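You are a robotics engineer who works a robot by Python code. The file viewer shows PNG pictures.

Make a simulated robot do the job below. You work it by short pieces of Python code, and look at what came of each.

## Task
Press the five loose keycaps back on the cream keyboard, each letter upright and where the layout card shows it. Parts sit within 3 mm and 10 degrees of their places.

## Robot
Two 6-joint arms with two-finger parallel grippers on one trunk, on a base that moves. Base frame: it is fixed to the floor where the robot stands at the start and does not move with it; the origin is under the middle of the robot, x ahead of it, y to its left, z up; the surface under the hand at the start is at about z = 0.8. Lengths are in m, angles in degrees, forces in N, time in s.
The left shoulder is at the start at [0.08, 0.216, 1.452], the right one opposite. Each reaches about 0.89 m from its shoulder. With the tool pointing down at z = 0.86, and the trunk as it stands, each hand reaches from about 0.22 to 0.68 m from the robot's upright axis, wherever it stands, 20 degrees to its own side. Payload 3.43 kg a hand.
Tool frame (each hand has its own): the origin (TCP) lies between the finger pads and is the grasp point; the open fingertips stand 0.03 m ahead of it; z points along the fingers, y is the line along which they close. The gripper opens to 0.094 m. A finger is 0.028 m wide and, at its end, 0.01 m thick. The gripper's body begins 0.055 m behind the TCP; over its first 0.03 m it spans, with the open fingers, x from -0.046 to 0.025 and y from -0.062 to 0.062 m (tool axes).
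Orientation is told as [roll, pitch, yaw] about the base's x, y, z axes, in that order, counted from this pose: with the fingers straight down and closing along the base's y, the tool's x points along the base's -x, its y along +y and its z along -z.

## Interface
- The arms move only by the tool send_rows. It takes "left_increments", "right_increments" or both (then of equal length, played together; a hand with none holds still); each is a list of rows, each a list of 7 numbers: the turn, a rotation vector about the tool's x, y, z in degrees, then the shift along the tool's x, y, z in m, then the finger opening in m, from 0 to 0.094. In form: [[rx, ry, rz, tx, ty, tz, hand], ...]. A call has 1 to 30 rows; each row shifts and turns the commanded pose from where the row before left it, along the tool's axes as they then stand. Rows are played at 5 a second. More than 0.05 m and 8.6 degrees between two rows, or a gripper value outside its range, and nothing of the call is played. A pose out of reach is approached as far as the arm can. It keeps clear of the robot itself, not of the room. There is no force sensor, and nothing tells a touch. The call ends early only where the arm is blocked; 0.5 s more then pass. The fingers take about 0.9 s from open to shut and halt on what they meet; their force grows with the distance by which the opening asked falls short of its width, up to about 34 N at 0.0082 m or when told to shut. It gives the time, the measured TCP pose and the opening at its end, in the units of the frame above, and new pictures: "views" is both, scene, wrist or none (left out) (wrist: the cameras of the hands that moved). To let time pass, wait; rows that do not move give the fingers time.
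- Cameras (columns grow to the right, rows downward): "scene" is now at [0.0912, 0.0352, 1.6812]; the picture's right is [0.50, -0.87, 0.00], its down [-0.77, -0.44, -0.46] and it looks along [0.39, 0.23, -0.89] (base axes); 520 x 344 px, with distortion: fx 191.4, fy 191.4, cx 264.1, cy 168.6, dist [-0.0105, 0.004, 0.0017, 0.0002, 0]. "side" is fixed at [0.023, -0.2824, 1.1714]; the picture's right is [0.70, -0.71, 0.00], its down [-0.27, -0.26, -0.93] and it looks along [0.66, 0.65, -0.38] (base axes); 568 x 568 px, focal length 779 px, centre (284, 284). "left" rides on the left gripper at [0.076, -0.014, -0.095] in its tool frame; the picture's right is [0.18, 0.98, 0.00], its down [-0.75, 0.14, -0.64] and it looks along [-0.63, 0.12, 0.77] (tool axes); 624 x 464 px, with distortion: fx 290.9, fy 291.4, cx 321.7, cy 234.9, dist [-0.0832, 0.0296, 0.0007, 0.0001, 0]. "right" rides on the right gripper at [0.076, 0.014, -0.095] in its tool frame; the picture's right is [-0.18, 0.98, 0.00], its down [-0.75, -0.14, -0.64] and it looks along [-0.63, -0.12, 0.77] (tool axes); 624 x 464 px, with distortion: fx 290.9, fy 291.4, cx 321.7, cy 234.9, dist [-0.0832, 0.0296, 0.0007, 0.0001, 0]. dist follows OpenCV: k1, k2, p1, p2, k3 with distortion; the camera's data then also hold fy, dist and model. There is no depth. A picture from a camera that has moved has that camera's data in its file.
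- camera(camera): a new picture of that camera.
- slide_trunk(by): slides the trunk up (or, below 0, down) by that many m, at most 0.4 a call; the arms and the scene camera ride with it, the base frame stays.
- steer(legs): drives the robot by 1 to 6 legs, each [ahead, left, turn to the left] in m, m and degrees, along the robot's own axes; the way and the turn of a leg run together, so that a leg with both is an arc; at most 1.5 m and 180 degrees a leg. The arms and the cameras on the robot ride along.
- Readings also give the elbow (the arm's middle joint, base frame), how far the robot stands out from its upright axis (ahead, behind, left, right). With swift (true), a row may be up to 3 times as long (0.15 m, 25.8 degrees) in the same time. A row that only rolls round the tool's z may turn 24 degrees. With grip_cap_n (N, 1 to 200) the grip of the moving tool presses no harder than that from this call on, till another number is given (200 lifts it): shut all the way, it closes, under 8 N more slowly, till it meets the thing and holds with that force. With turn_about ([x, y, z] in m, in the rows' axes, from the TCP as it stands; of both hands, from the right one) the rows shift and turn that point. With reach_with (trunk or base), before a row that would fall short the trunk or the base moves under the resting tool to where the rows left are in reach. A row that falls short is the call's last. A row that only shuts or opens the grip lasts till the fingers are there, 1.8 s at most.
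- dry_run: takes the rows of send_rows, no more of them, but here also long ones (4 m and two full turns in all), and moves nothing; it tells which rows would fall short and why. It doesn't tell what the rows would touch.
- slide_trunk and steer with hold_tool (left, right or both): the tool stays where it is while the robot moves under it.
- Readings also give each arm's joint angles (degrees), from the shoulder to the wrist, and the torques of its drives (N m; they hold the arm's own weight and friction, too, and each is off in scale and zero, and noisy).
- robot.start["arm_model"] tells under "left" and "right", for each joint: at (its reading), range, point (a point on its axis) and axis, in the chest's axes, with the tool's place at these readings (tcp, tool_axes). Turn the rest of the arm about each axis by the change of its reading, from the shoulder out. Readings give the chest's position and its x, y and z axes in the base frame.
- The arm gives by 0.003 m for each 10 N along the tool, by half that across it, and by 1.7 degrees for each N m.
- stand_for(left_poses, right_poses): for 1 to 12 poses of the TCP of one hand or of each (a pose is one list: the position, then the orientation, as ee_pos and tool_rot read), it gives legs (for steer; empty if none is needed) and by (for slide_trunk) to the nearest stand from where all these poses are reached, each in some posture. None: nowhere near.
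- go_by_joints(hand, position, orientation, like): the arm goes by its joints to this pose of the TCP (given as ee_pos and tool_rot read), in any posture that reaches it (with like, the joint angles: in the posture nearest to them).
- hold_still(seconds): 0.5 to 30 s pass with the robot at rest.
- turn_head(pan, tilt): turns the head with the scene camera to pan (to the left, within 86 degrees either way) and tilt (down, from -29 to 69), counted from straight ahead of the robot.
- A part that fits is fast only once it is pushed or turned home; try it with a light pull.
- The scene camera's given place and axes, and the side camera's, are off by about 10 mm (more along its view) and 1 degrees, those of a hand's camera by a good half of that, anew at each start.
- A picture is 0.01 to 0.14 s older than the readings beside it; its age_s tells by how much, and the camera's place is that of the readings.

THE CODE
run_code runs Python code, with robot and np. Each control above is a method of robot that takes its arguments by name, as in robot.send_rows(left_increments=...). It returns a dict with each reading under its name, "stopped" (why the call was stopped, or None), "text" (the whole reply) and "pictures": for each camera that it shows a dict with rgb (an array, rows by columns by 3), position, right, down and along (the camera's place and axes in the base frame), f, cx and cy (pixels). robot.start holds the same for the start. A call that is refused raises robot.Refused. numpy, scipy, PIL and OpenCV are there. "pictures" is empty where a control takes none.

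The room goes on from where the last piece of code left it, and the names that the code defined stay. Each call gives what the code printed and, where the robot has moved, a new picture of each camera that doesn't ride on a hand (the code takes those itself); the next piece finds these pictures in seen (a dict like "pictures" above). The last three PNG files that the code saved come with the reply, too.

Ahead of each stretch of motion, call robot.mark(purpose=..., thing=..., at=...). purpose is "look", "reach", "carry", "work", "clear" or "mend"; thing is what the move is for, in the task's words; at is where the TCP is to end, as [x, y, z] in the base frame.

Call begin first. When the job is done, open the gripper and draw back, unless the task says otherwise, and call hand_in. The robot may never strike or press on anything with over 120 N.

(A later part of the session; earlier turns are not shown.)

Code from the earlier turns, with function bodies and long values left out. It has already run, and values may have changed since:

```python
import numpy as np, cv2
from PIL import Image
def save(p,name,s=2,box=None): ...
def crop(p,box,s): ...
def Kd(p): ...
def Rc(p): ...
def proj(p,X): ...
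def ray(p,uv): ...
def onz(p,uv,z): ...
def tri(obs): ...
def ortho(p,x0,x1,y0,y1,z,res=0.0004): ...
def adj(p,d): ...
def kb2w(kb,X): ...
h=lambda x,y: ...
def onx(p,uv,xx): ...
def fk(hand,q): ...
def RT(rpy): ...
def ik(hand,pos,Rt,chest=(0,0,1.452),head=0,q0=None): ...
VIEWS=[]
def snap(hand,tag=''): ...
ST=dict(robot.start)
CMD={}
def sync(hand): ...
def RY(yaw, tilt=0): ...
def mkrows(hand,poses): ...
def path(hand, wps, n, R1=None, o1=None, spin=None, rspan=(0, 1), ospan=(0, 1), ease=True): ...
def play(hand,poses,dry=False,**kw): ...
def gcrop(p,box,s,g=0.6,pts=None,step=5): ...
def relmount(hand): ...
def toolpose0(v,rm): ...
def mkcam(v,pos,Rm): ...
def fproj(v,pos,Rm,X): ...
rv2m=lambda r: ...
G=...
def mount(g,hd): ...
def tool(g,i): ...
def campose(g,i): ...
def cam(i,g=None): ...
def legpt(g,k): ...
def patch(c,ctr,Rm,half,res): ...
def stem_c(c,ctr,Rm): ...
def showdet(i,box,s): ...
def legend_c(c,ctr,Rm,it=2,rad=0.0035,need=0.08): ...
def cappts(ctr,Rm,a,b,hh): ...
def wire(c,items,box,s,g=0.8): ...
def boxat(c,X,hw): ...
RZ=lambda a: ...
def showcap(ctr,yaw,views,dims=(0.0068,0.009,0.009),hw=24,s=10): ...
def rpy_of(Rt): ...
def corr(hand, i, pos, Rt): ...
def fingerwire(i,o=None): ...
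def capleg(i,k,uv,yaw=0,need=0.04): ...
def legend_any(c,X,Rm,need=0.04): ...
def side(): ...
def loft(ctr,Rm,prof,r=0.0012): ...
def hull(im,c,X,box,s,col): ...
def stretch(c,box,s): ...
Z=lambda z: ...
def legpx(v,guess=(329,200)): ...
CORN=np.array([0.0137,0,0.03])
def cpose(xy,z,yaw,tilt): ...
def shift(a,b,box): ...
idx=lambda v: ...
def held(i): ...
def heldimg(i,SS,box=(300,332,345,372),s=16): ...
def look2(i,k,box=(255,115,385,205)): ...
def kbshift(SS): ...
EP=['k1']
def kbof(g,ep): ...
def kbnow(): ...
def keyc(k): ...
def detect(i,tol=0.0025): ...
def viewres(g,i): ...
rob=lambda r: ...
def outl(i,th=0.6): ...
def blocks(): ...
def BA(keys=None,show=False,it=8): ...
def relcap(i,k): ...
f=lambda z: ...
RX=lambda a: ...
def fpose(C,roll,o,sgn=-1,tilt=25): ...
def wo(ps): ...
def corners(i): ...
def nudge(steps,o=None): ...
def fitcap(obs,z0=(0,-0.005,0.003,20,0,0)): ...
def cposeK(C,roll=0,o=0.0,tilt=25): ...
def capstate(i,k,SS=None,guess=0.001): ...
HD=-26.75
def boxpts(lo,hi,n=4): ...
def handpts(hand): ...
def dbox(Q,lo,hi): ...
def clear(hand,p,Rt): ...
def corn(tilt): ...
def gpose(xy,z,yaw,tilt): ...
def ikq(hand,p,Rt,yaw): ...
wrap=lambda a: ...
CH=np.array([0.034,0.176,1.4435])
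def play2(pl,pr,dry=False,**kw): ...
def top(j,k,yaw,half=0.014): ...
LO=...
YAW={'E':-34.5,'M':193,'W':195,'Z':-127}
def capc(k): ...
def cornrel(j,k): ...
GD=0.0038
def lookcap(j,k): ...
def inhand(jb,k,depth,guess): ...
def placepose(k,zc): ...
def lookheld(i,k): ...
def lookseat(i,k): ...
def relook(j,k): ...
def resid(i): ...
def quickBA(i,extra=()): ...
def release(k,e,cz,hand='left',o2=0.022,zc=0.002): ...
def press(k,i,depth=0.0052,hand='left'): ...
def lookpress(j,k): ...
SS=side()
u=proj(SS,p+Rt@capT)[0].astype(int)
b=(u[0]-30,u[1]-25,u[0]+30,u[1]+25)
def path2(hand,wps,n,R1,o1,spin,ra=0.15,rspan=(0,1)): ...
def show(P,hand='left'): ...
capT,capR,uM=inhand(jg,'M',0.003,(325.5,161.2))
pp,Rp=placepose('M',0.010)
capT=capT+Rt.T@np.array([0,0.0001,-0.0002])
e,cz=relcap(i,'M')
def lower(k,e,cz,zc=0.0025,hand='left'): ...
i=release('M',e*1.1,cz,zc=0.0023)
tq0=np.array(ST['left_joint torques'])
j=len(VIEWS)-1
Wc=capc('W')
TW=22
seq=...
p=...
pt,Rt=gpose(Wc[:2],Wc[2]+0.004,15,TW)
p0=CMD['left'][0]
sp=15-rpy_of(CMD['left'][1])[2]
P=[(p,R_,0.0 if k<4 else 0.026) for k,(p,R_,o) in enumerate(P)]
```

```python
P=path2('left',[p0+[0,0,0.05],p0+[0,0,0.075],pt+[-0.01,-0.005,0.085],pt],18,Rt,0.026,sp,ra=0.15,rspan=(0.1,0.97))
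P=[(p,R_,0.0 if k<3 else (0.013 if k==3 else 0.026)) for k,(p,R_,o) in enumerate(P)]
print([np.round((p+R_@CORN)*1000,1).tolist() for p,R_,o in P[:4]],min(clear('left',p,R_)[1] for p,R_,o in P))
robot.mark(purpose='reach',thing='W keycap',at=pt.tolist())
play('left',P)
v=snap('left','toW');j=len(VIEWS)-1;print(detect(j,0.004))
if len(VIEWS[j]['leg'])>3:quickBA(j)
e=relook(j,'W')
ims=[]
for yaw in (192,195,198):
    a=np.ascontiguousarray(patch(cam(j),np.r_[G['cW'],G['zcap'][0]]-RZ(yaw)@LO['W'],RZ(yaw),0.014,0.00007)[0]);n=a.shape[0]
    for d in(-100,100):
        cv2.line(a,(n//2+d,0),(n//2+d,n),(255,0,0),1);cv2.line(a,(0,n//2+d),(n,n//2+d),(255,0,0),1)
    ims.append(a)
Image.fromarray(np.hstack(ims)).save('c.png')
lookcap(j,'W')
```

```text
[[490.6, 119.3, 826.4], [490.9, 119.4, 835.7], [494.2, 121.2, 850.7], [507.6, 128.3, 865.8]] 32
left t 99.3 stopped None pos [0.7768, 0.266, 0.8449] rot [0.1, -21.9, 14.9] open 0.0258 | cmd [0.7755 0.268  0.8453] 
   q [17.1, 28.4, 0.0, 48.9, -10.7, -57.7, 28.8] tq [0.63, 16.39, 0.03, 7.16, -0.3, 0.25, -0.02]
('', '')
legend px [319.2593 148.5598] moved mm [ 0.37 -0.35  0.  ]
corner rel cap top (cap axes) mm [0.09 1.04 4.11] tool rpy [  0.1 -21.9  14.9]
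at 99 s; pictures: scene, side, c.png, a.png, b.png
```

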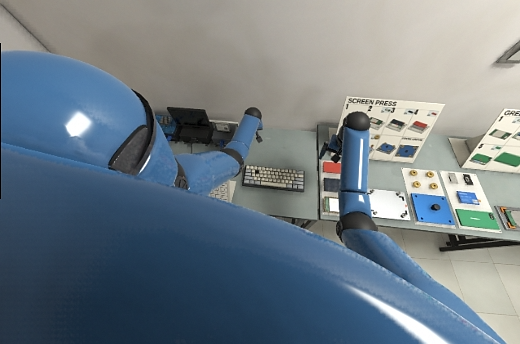

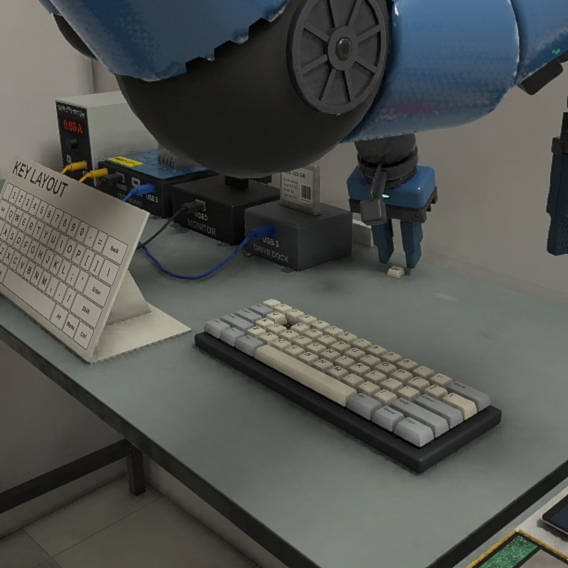

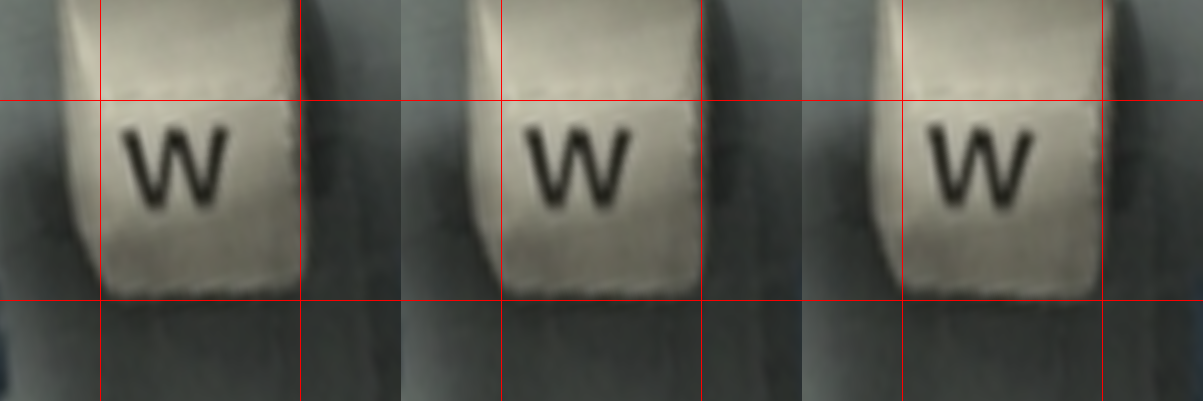

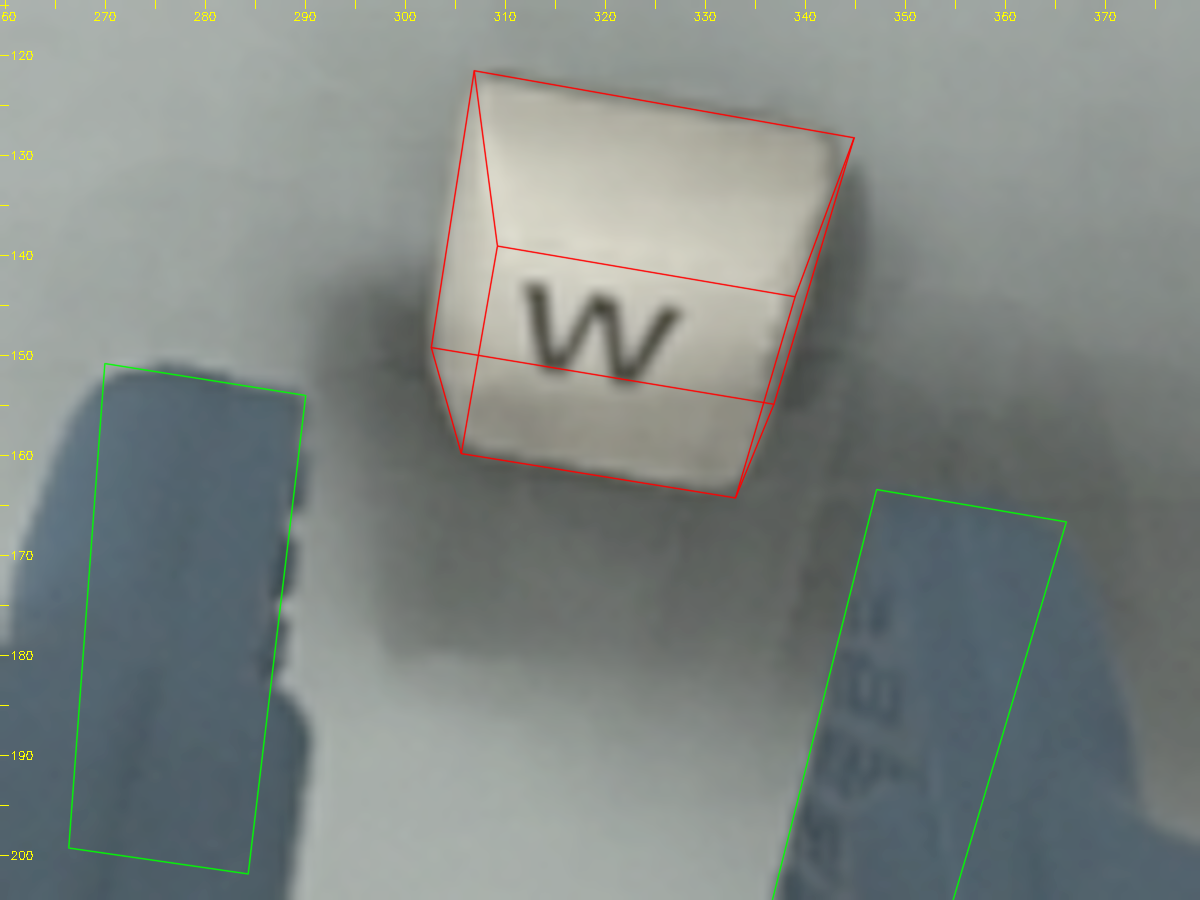

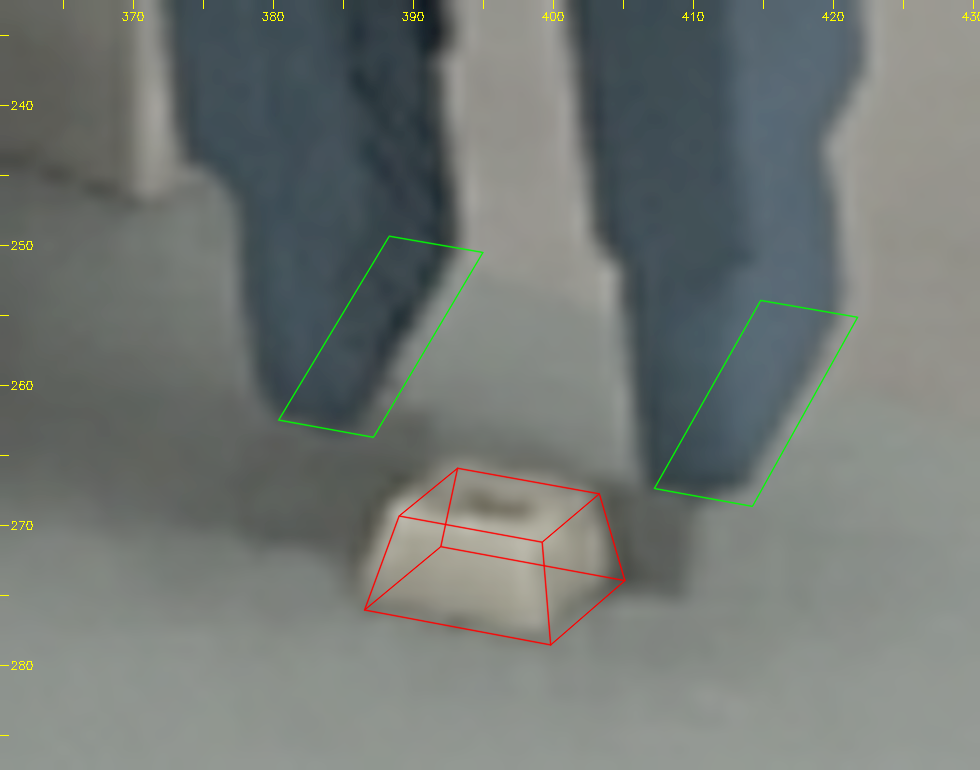

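```python
LO['W']=np.array([0.0019,0.0013,0]);YAW['W']=195.4
cornrel(j,'W');Wc=capc('W');Rz=RZ(15.4)
pt,Rt=gpose((Wc+Rz@[0.0004,-0.0002,0])[:2],Wc[2]-0.0039,15.4,TW)
pc,Rcm=corr('left',j,pt,Rt);p0=CMD['left'][0];print((pc-p0)*1000)
robot.mark(purpose='reach',thing='W keycap',at=pc.tolist())
play('left',[(p0+(pc-p0)*[fx,fx,fz],Rcm,0.022) for fx,fz in ((0.7,0.3),(1,0.7),(1,0.94),(1,1))])
v=snap('left','atW');j2=len(VIEWS)-1;detect(j2)
cornrel(j2,'W');e=relook(j2,'W');lookcap(j2,'W')
```

```text
corner rel cap top (cap axes) mm [-0.11  0.85  4.11] tool rpy [  0.1 -21.9  14.9]
[ 0.0205  0.7704 -8.0022]
left t 100.4 stopped None pos [0.7759, 0.2689, 0.8374] rot [-0.5, -21.8, 15.6] open 0.0222 | cmd [0.7756 0.2687 0.8373] 
   q [17.3, 29.0, 0.0, 46.6, -10.5, -55.9, 29.4] tq [0.66, 15.88, 0.11, 7.07, -0.33, 0.34, 0.08]
corner rel cap top (cap axes) mm [-0.53 -0.86 -3.09] tool rpy [ -0.4 -21.8  15.6]
legend px [317.6352 159.4958] moved mm [-0.19  1.4   0.  ]
corner rel cap top (cap axes) mm [-0.35  0.55 -3.09] tool rpy [ -0.4 -21.8  15.6]
at 100 s; pictures: scene, side, a.png, b.png
```

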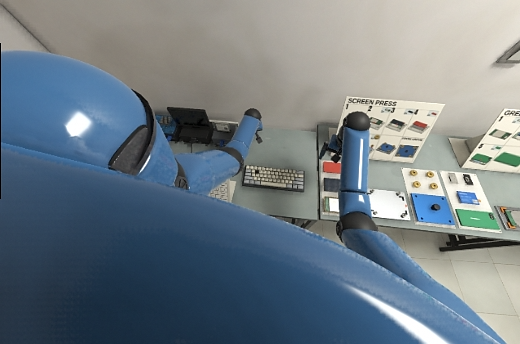

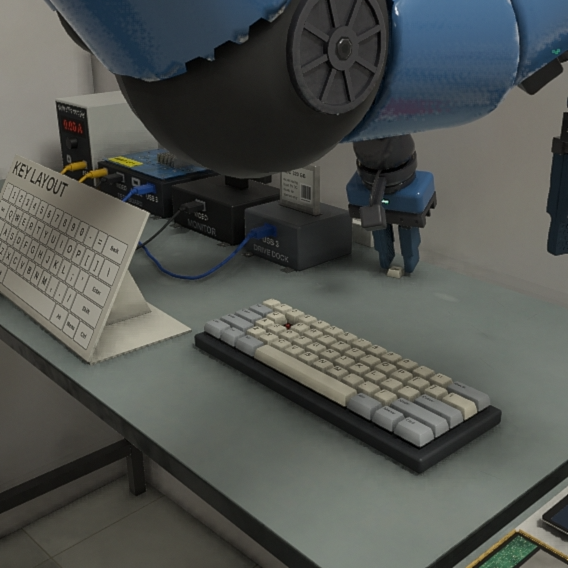

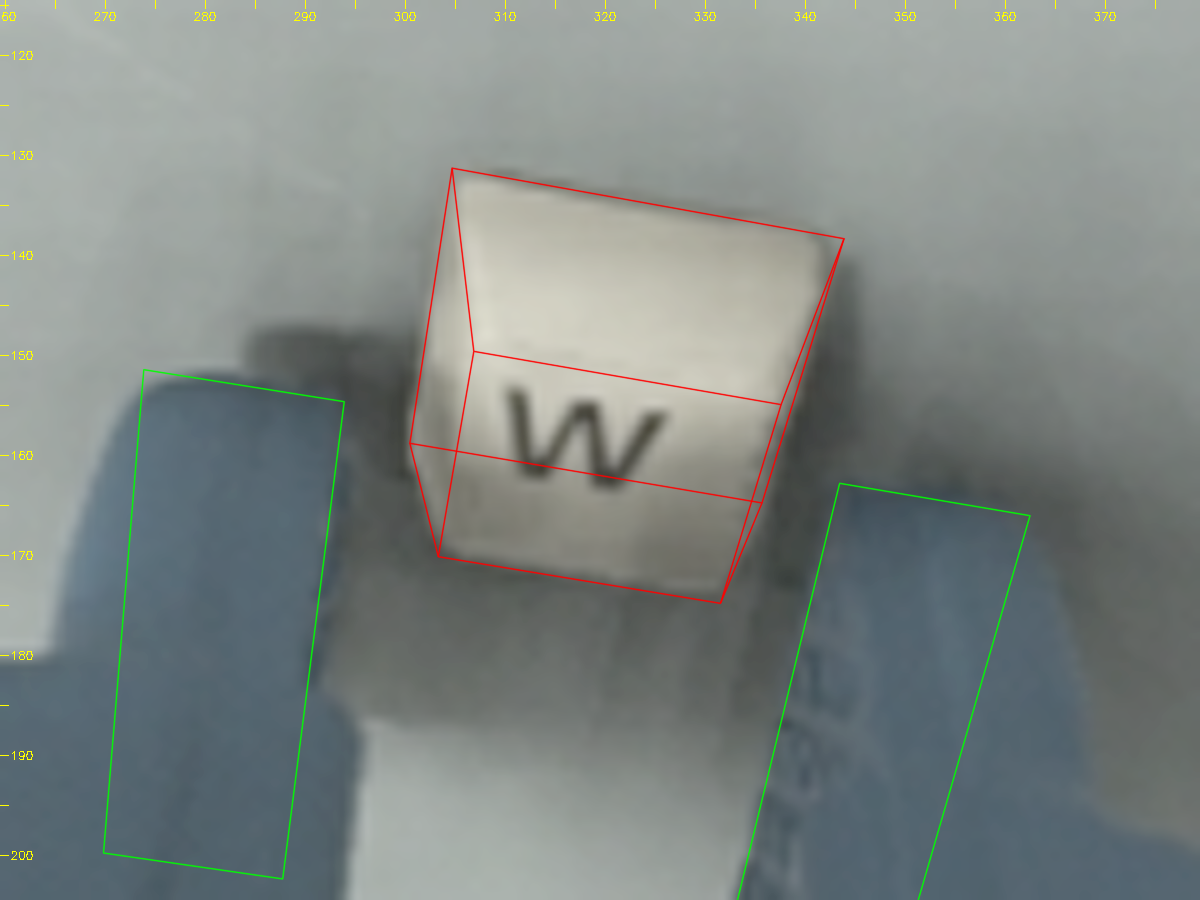

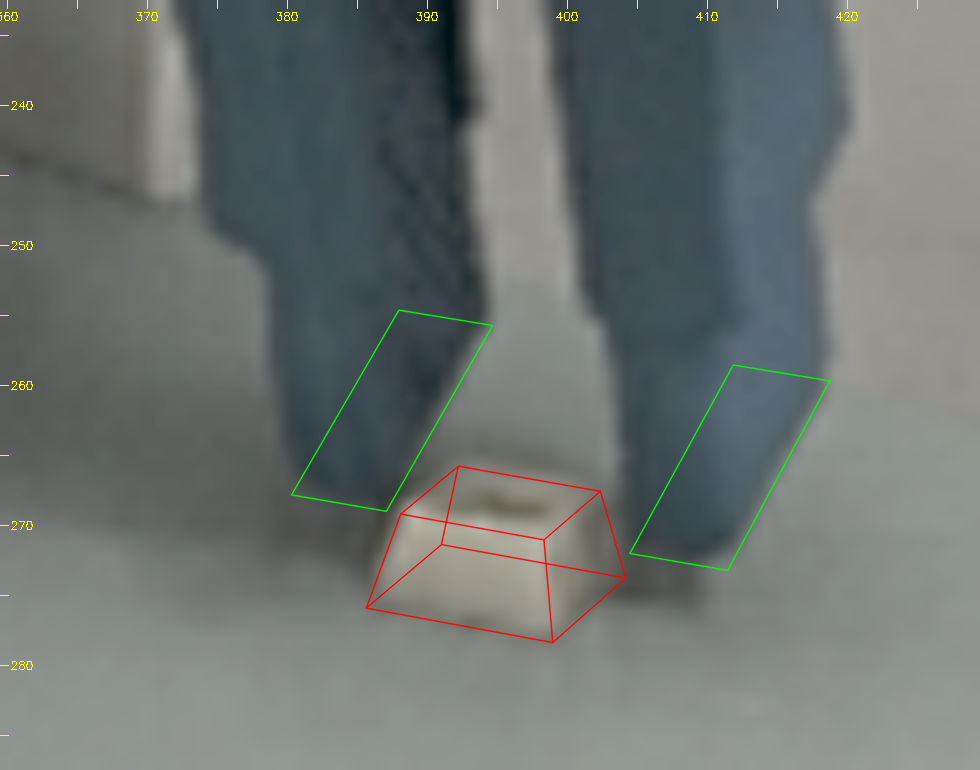

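```python
p0,Rcm,o=CMD['left'];pg=p0+RZ(YAW['W'])@[-0.0004,-0.0004,-0.0007]
robot.mark(purpose='reach',thing='W keycap',at=pg.tolist())
play('left',[(pg,Rcm,0.0142),(pg+[0,0,-0.00005],Rcm,0.0142),(pg+[0,0,-0.0001],Rcm,0.0142)])
v=snap('left','gripW');jg=len(VIEWS)-1;VIEWS[jg]['ep']=EP[-1]
e=relook(jg,'W');print(v['open'])
p0=CMD['left'][0];pl=p0+[0,0,0.008]
robot.mark(purpose='carry',thing='W keycap',at=pl.tolist())
play('left',[(p0+(pl-p0)*f,Rcm,0.0142) for f in (0.35,1)])
v=snap('left','liftW');jl=len(VIEWS)-1;VIEWS[jl]['ep']=EP[-1]
Image.fromarray(np.hstack([gcrop(cam(q),(270,110,380,200),7,0.6) for q in (jg,jl)])).save('a.png')
YAW['W']=rpy_of(tool(G,jg)[1])[2]+180
capT,capR,uW=inhand(jg,'W',0.0036,(317,159.5))
SS=side();p,Rt=tool(G,jl);u=proj(SS,p+Rt@capT)[0].astype(int);b=(u[0]-30,u[1]-25,u[0]+30,u[1]+25)
Image.fromarray(hull(wire(SS,fingerwire(jl),b,16,0.6),SS,loft(p+Rt@capT,Rt@capR,[(0,0.0069),(-0.004,0.0083),(-0.0066,0.00885),(-0.0086,0.009)],0.001),b,16,(255,0,0))).save('b.png')
pp,Rp=placepose('W',0.010);print(pp,rpy_of(Rp),clear('left',pp,Rp))
p0=CMD['left'][0];sp=(rpy_of(Rp)[2]-rpy_of(CMD['left'][1])[2])%360-360;print(sp)
P=path2('left',[p0+[-0.005,-0.005,0.06],(0.63,0.17,0.90),pp+[0.005,0,0.022],pp],28,Rp,0.0142,sp,ra=0.12)
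show(P);r=play('left',P,dry=True)
print([round(float(ikq('left',p,R_,rpy_of(R_)[2])[0][5]),1) for p,R_,o in P[-10:]])
```

```text
left t 101.6 stopped None pos [0.7757, 0.2691, 0.8374] rot [-0.5, -22.3, 15.6] open 0.0159 | cmd [0.7758 0.2692 0.8365] 
   q [17.3, 28.7, 0.0, 46.5, -10.7, -55.1, 29.5] tq [0.81, 16.26, 0.08, 6.92, -0.33, 0.28, 0.05]
legend px [316.185  162.3297] moved mm [0.53 0.1  0.  ]
corner rel cap top (cap axes) mm [ 0.08  0.07 -4.49] tool rpy [ -0.5 -22.3  15.6]
0.0159
left t 102.3 stopped None pos [0.7748, 0.2695, 0.8457] rot [-0.5, -22.3, 15.6] open 0.0159 | cmd [0.7758 0.2692 0.8445] 
   q [17.3, 27.7, 0.0, 49.7, -10.4, -57.3, 29.1] tq [0.62, 16.74, 0.01, 6.75, -0.3, 0.39, 0.04]
Traceback (most recent call last):
  File "code98", line 12, in <module>
    capT,capR,uW=inhand(jg,'W',0.0036,(317,159.5))
                 ~~~~~~^^^^^^^^^^^^^^^^^^^^^^^^^^^
  File "code62", line 4, in inhand
    u=legend_any(c,onz(c,guess,zt)[0],np.eye(3))[0]
      ~~~~~~~~~~~~~~~~~~~~~~~~~~~~~~~~~~~~~~~~~~^^^
TypeError: 'NoneType' object is not subscriptable
at 102 s; pictures: scene, side, a.png
```

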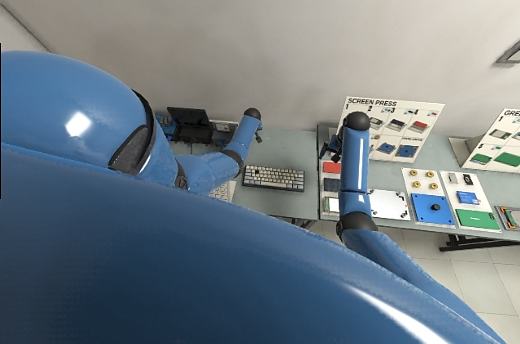

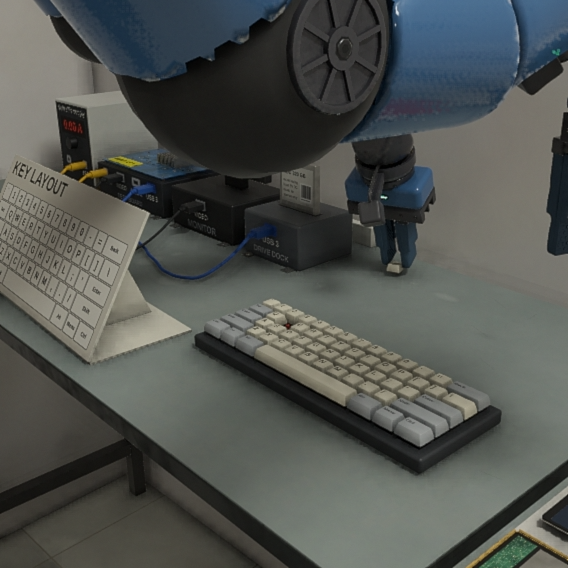

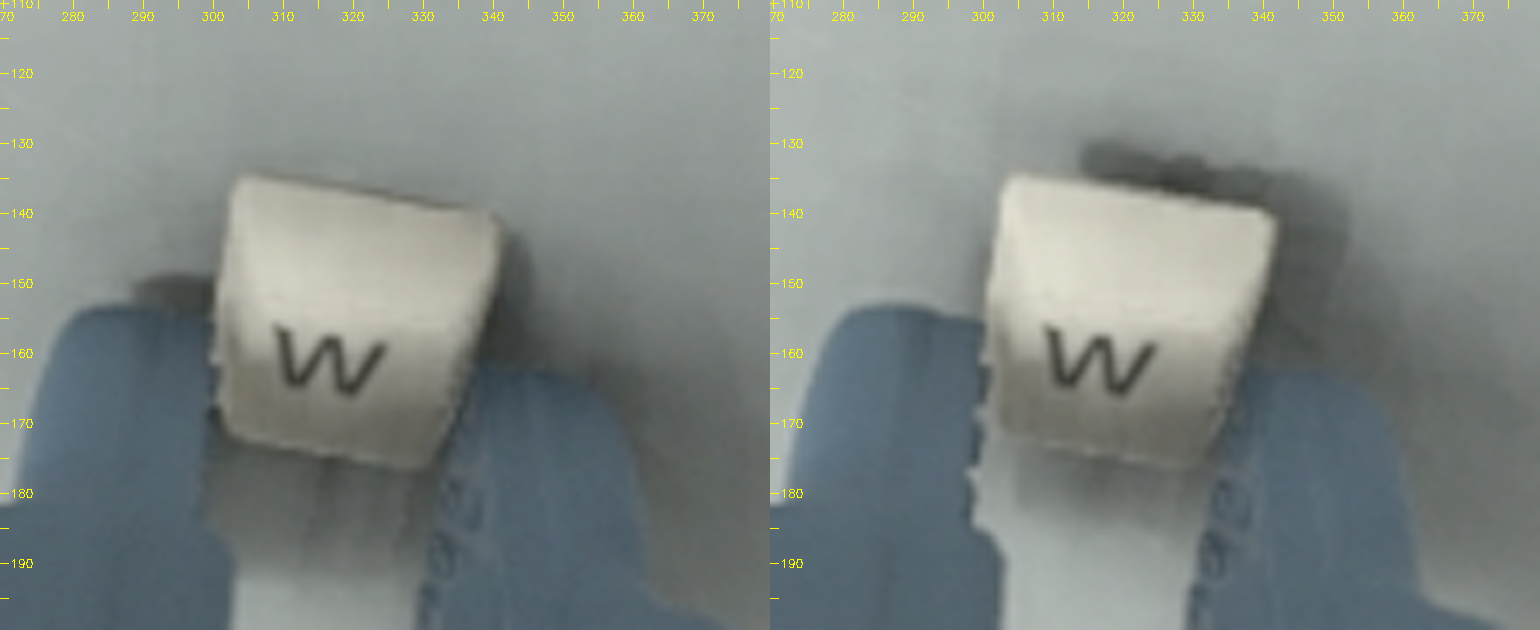

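```python
uW=np.array([316.2,162.1])
p,Rt=tool(G,jg);zt=(p+Rt@CORN)[2]+0.0041
cc=onz(cam(jg),uW,zt)[0]-RZ(YAW['W'])@LO['W'];capT=Rt.T@(cc-p);print(capT*1000,RZ(YAW['W']).T@(p+Rt@CORN-cc)*1000);capT[1]*=0.3;capR=Rt.T@RZ(YAW['W'])
SS=side();p,Rt=tool(G,jl);u=proj(SS,p+Rt@capT)[0].astype(int);b=(u[0]-30,u[1]-25,u[0]+30,u[1]+25)
Image.fromarray(hull(wire(SS,fingerwire(jl),b,16,0.6),SS,loft(p+Rt@capT,Rt@capR,[(0,0.0069),(-0.004,0.0083),(-0.0066,0.00885),(-0.0086,0.009)],0.001),b,16,(255,0,0))).save('b.png')
Image.fromarray(wire(cam(jl),held(jl),(280,120,360,190),12,0.7)).save('a.png')
pp,Rp=placepose('W',0.009);print(pp,rpy_of(Rp),clear('left',pp,Rp))
p0=CMD['left'][0];sp=(rpy_of(Rp)[2]-rpy_of(CMD['left'][1])[2])%360-360;print(sp)
P=path2('left',[p0+[-0.005,-0.005,0.06],(0.63,0.17,0.90),pp+[0.005,0,0.022],pp],28,Rp,0.0142,sp,ra=0.12)
show(P);r=play('left',P,dry=True)
print([round(float(ikq('left',p,R_,rpy_of(R_)[2])[0][5]),1) for p,R_,o in P[-10:]])
```

```text
[11.8174  0.0605 26.3401] [ 0.3523  0.0913 -4.1   ]
[0.5353 0.2271 0.8709] [ -0.4744 -22.1978 176.2052] ('card', 81)
-199.26940291788677
[774, 269, 812] 14 ('wall', 32) 1.2
[774, 268, 815] 10 ('wall', 36) 3.6
[773, 268, 820] 4 ('dock', 42) 6.0
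[770, 266, 825] -3 ('dock', 43) 7.9
[765, 263, 832] -11 ('hdd', 41) 8.1
[758, 259, 838] -19 ('hdd', 40) 8.1
[749, 254, 844] -27 ('hdd', 42) 8.1
[738, 249, 848] -35 ('hdd', 47) 8.1
[726, 243, 852] -43 ('hdd', 53) 8.1
[715, 238, 855] -51 ('hdd', 60) 8.1
[703, 234, 857] -59 ('hdd', 68) 8.1
[690, 230, 859] -67 ('dock', 76) 8.1
[678, 226, 860] -76 ('dock', 74) 8.1
[666, 223, 861] -84 ('dock', 72) 8.1
[653, 220, 861] -92 ('dock', 70) 8.1
[640, 218, 861] -100 ('dock', 69) 8.1
[627, 216, 861] -108 ('hdd', 68) 8.1
[614, 216, 860] -116 ('hdd', 69) 8.1
[601, 215, 859] -124 ('hdd', 74) 8.1
[588, 216, 858] -132 ('dock', 79) 8.1
[575, 217, 856] -140 ('dock', 82) 8.1
[564, 219, 853] -148 ('dock', 84) 8.1
[554, 222, 851] -156 ('card', 87) 8.1
[547, 224, 848] -165 ('card', 81) 8.1
[541, 226, 844] -172 ('card', 78) 7.9
[538, 227, 841] -178 ('card', 79) 6.0
[537, 227, 839] 177 ('card', 80) 3.6
[537, 227, 838] 176 ('card', 81) 1.2
every row is in reach
[-103.1, -105.5, -107.6, -109.4, -110.8, -111.8, -112.4, -112.4, -112.3, -112.2]
at 102 s; pictures: scene, side, b.png, a.png
```

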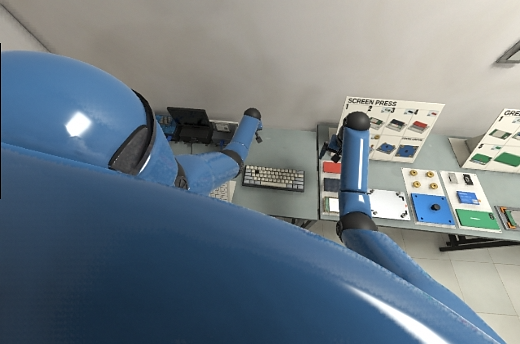

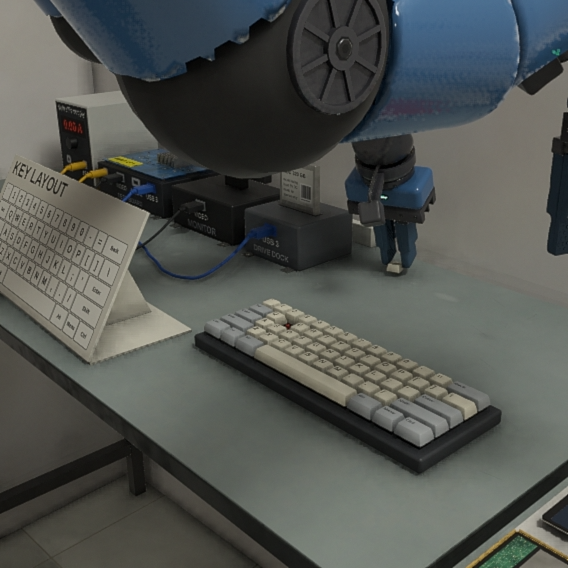

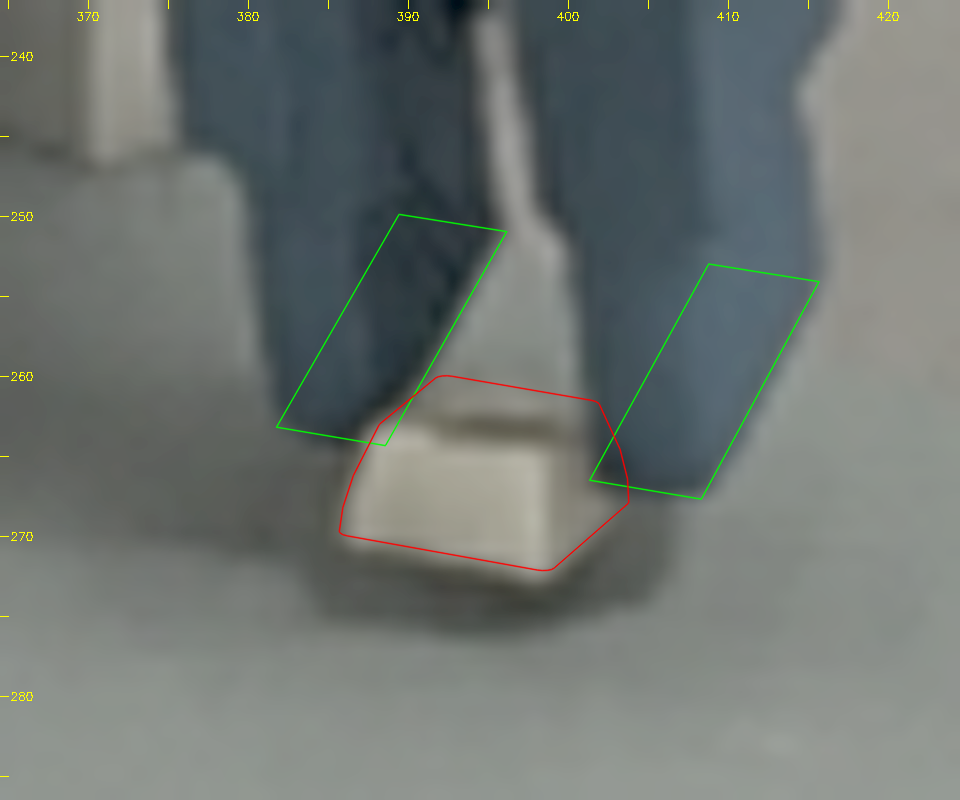

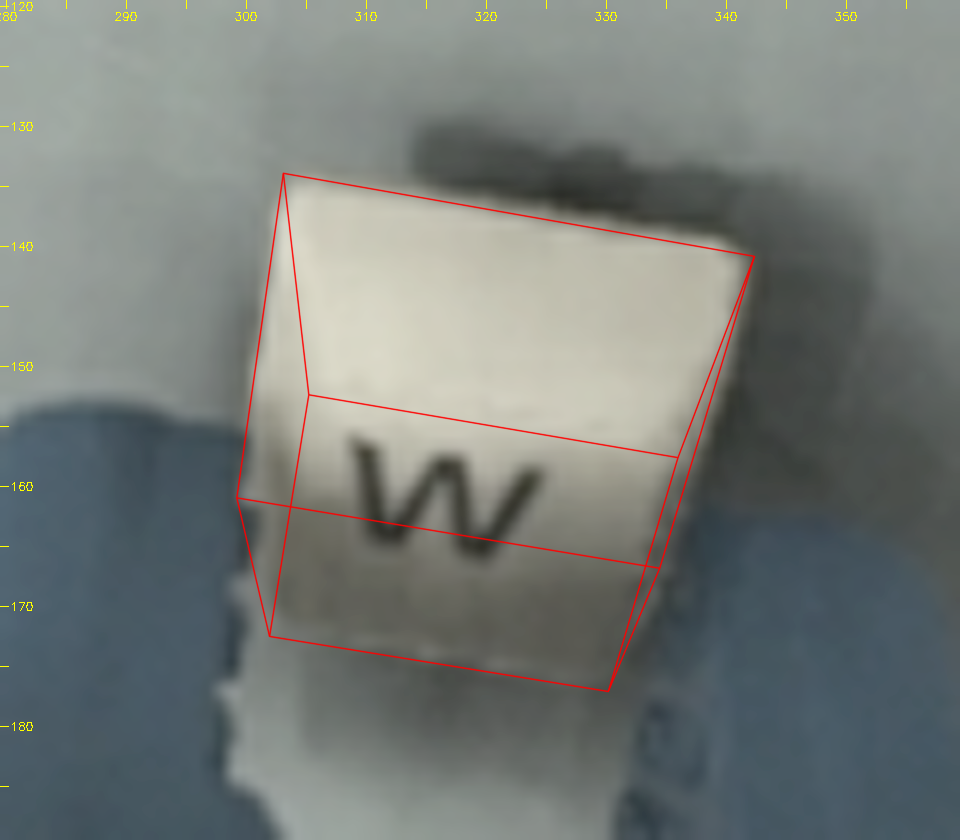

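```python
robot.mark(purpose='carry',thing='W keycap',at=pp.tolist())
play('left',P)
v=snap('left','hoverW');i=len(VIEWS)-1;print(detect(i,0.004));quickBA(i);print(detect(i));quickBA(i)
e,cz=relcap(i,'W')
c=cam(i);p,Rt=tool(G,i);X=p+Rt@(capT+capR@LO['W']);r=legend_any(c,X,Rt@capR);print('legend now',r and r[0],'was',uW);resid(i)
lookheld(i,'W');save(v,'c.png',2)
```

```text
left t 108.2 stopped None pos [0.5355, 0.2289, 0.8713] rot [-0.5, -22.2, 176.2] open 0.0158 | cmd [0.5353 0.2271 0.8709] 
   q [11.6, 11.2, 0.0, 79.3, 4.1, -112.5, -167.8] tq [0.89, 10.63, -0.02, 6.78, -0.07, -0.64, 0.09]
('1234567890RTYUIOPFGHJKLVB', '')
fit rms px 0.49 n 25 d [ 0.45 -0.21  0.29  0.19 -0.89 -1.  ]
('1234567890RTYUIOPFGHJKLVB', '')
fit rms px 0.49 n 25 d [ 0.45 -0.21  0.29  0.19 -0.89 -1.  ]
cap rel socket mm [ 1.22  1.82 13.07] corner z 8.97 cap rpy [ 0.07  0.01 -0.09]
legend now [316.4275 161.2661] was [316.2 162.1]
{'1': [0.3, -0.2], '2': [0.1, 0.0], '3': [-1.0, 0.2], '4': [-0.6, -0.0], '5': [-0.1, 0.2], '6': [0.2, -0.1], '7': [-0.2, -0.0], '8': [0.0, 0.1], '9': [-0.4, -0.1], '0': [0.2, -0.2], 'R': [0.0, 0.0], 'T': [0.1, -0.2], 'Y': [0.1, -0.2], 'U': [0.3, 0.1], 'I': [0.0, 0.0], 'O': [-2.5, -0.7], 'P': [1.5, -0.0], 'F': [0.3, 0.0], 'G': [0.1, -0.4], 'H': [0.2, 0.0], 'J': [-0.3, 0.2], 'K': [0.2, 0.1], 'L': [-0.2, 0.4], 'V': [-0.3, 0.1], 'B': [-0.1, 0.2]}
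at 108 s; pictures: scene, side, a.png, b.png, c.png
```

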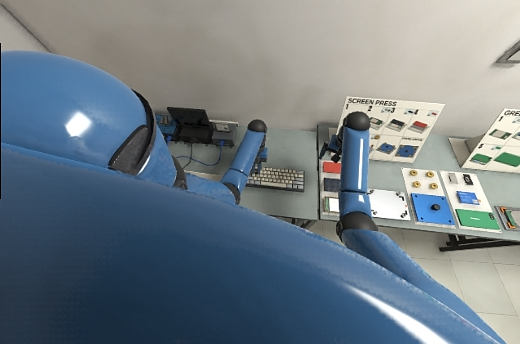

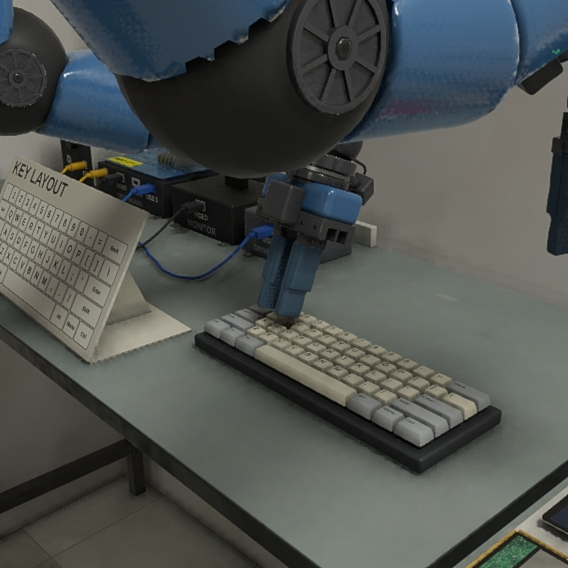

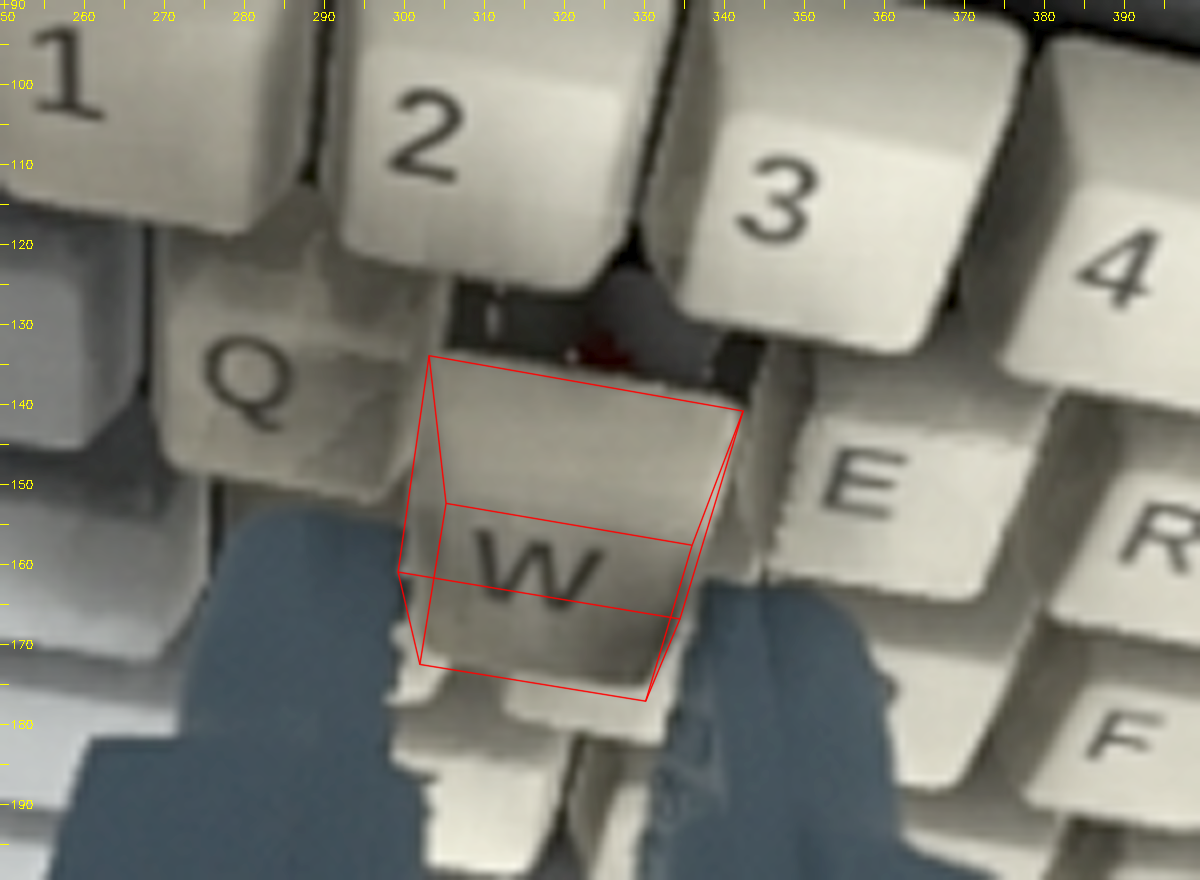

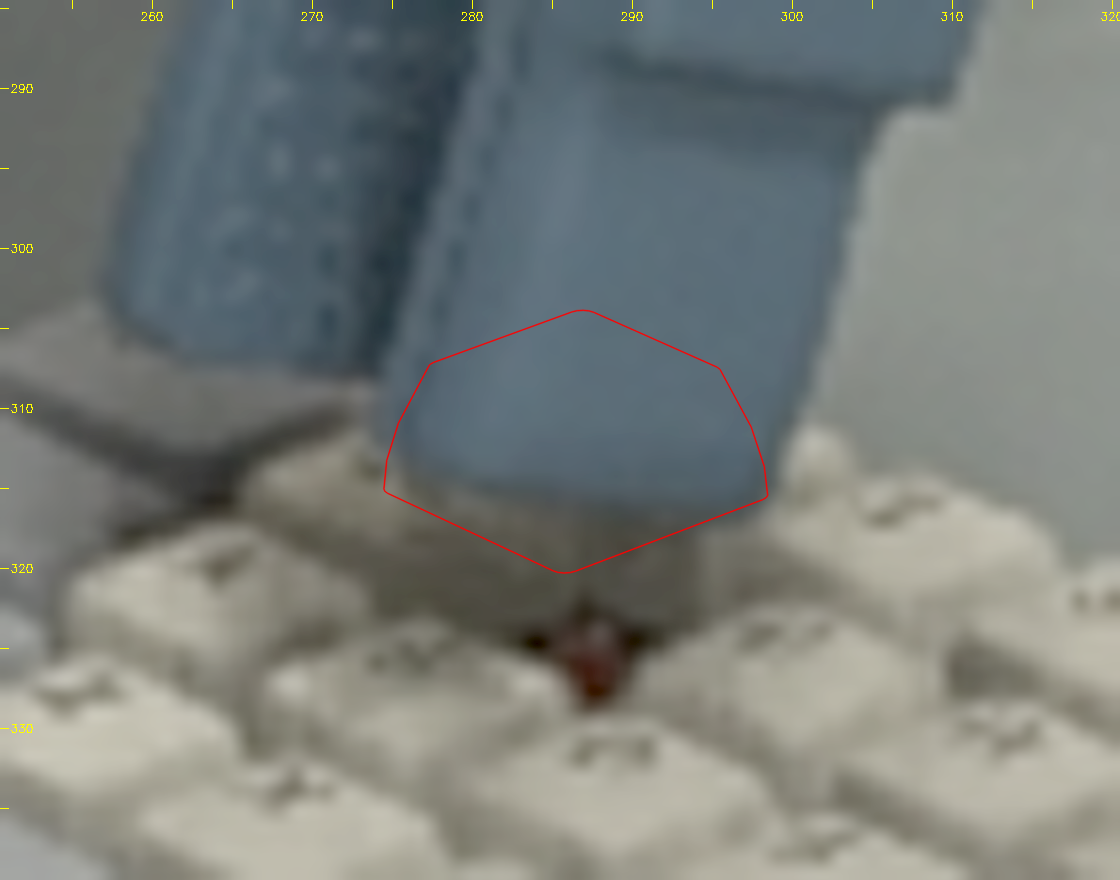

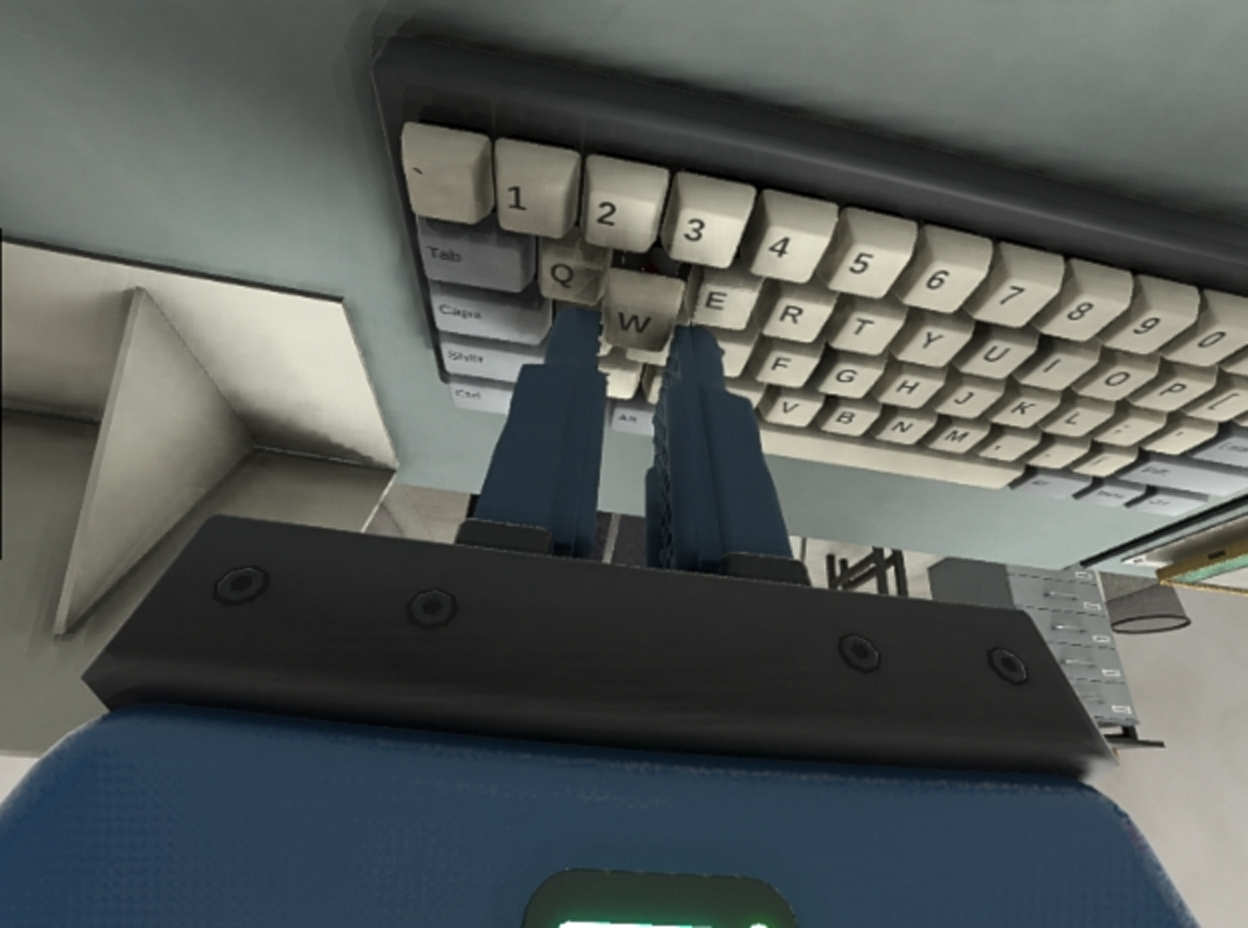

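```python
capT=capT+Rt.T@np.array([0.0001,0,-0.0003])
e,cz=relcap(i,'W');e2=e*[0.8,0.75,1]
robot.mark(purpose='carry',thing='W keycap',at=(CMD['left'][0]-np.r_[e2[:2],cz-0.0024]).tolist())
i,e,cz=lower('W',e2,cz,zc=0.0024)
c=cam(i);p,Rt=tool(G,i);X=p+Rt@(capT+capR@LO['W']);r=legend_any(c,X,Rt@capR);print('legend now',r and r[0],'was',uW)
lookheld(i,'W')
```

```text
cap rel socket mm [ 1.32  1.82 12.77] corner z 8.97 cap rpy [ 0.07  0.01 -0.09]
left t 109.2 stopped None pos [0.5336, 0.2257, 0.8644] rot [-0.5, -22.4, 176.4] open 0.0158 | cmd [0.5342 0.2257 0.8643] 
   q [11.2, 11.4, 0.0, 77.9, 4.3, -111.2, -167.4] tq [0.73, 11.31, 0.04, 6.53, -0.09, -0.59, 0.06]
fit rms px 0.51 n 25 d [ 1.74  0.44 -0.33 -0.14 -1.35 -1.78]
fit rms px 0.51 n 25 d [ 1.74  0.44 -0.32 -0.13 -1.34 -1.78]
cap rel socket mm [ 0.82 -0.9   6.08] corner z 2.28 cap rpy [0.03 0.11 0.07]
legend now [316.4093 161.2182] was [316.2 162.1]
at 109 s; pictures: scene, side, a.png, b.png
```

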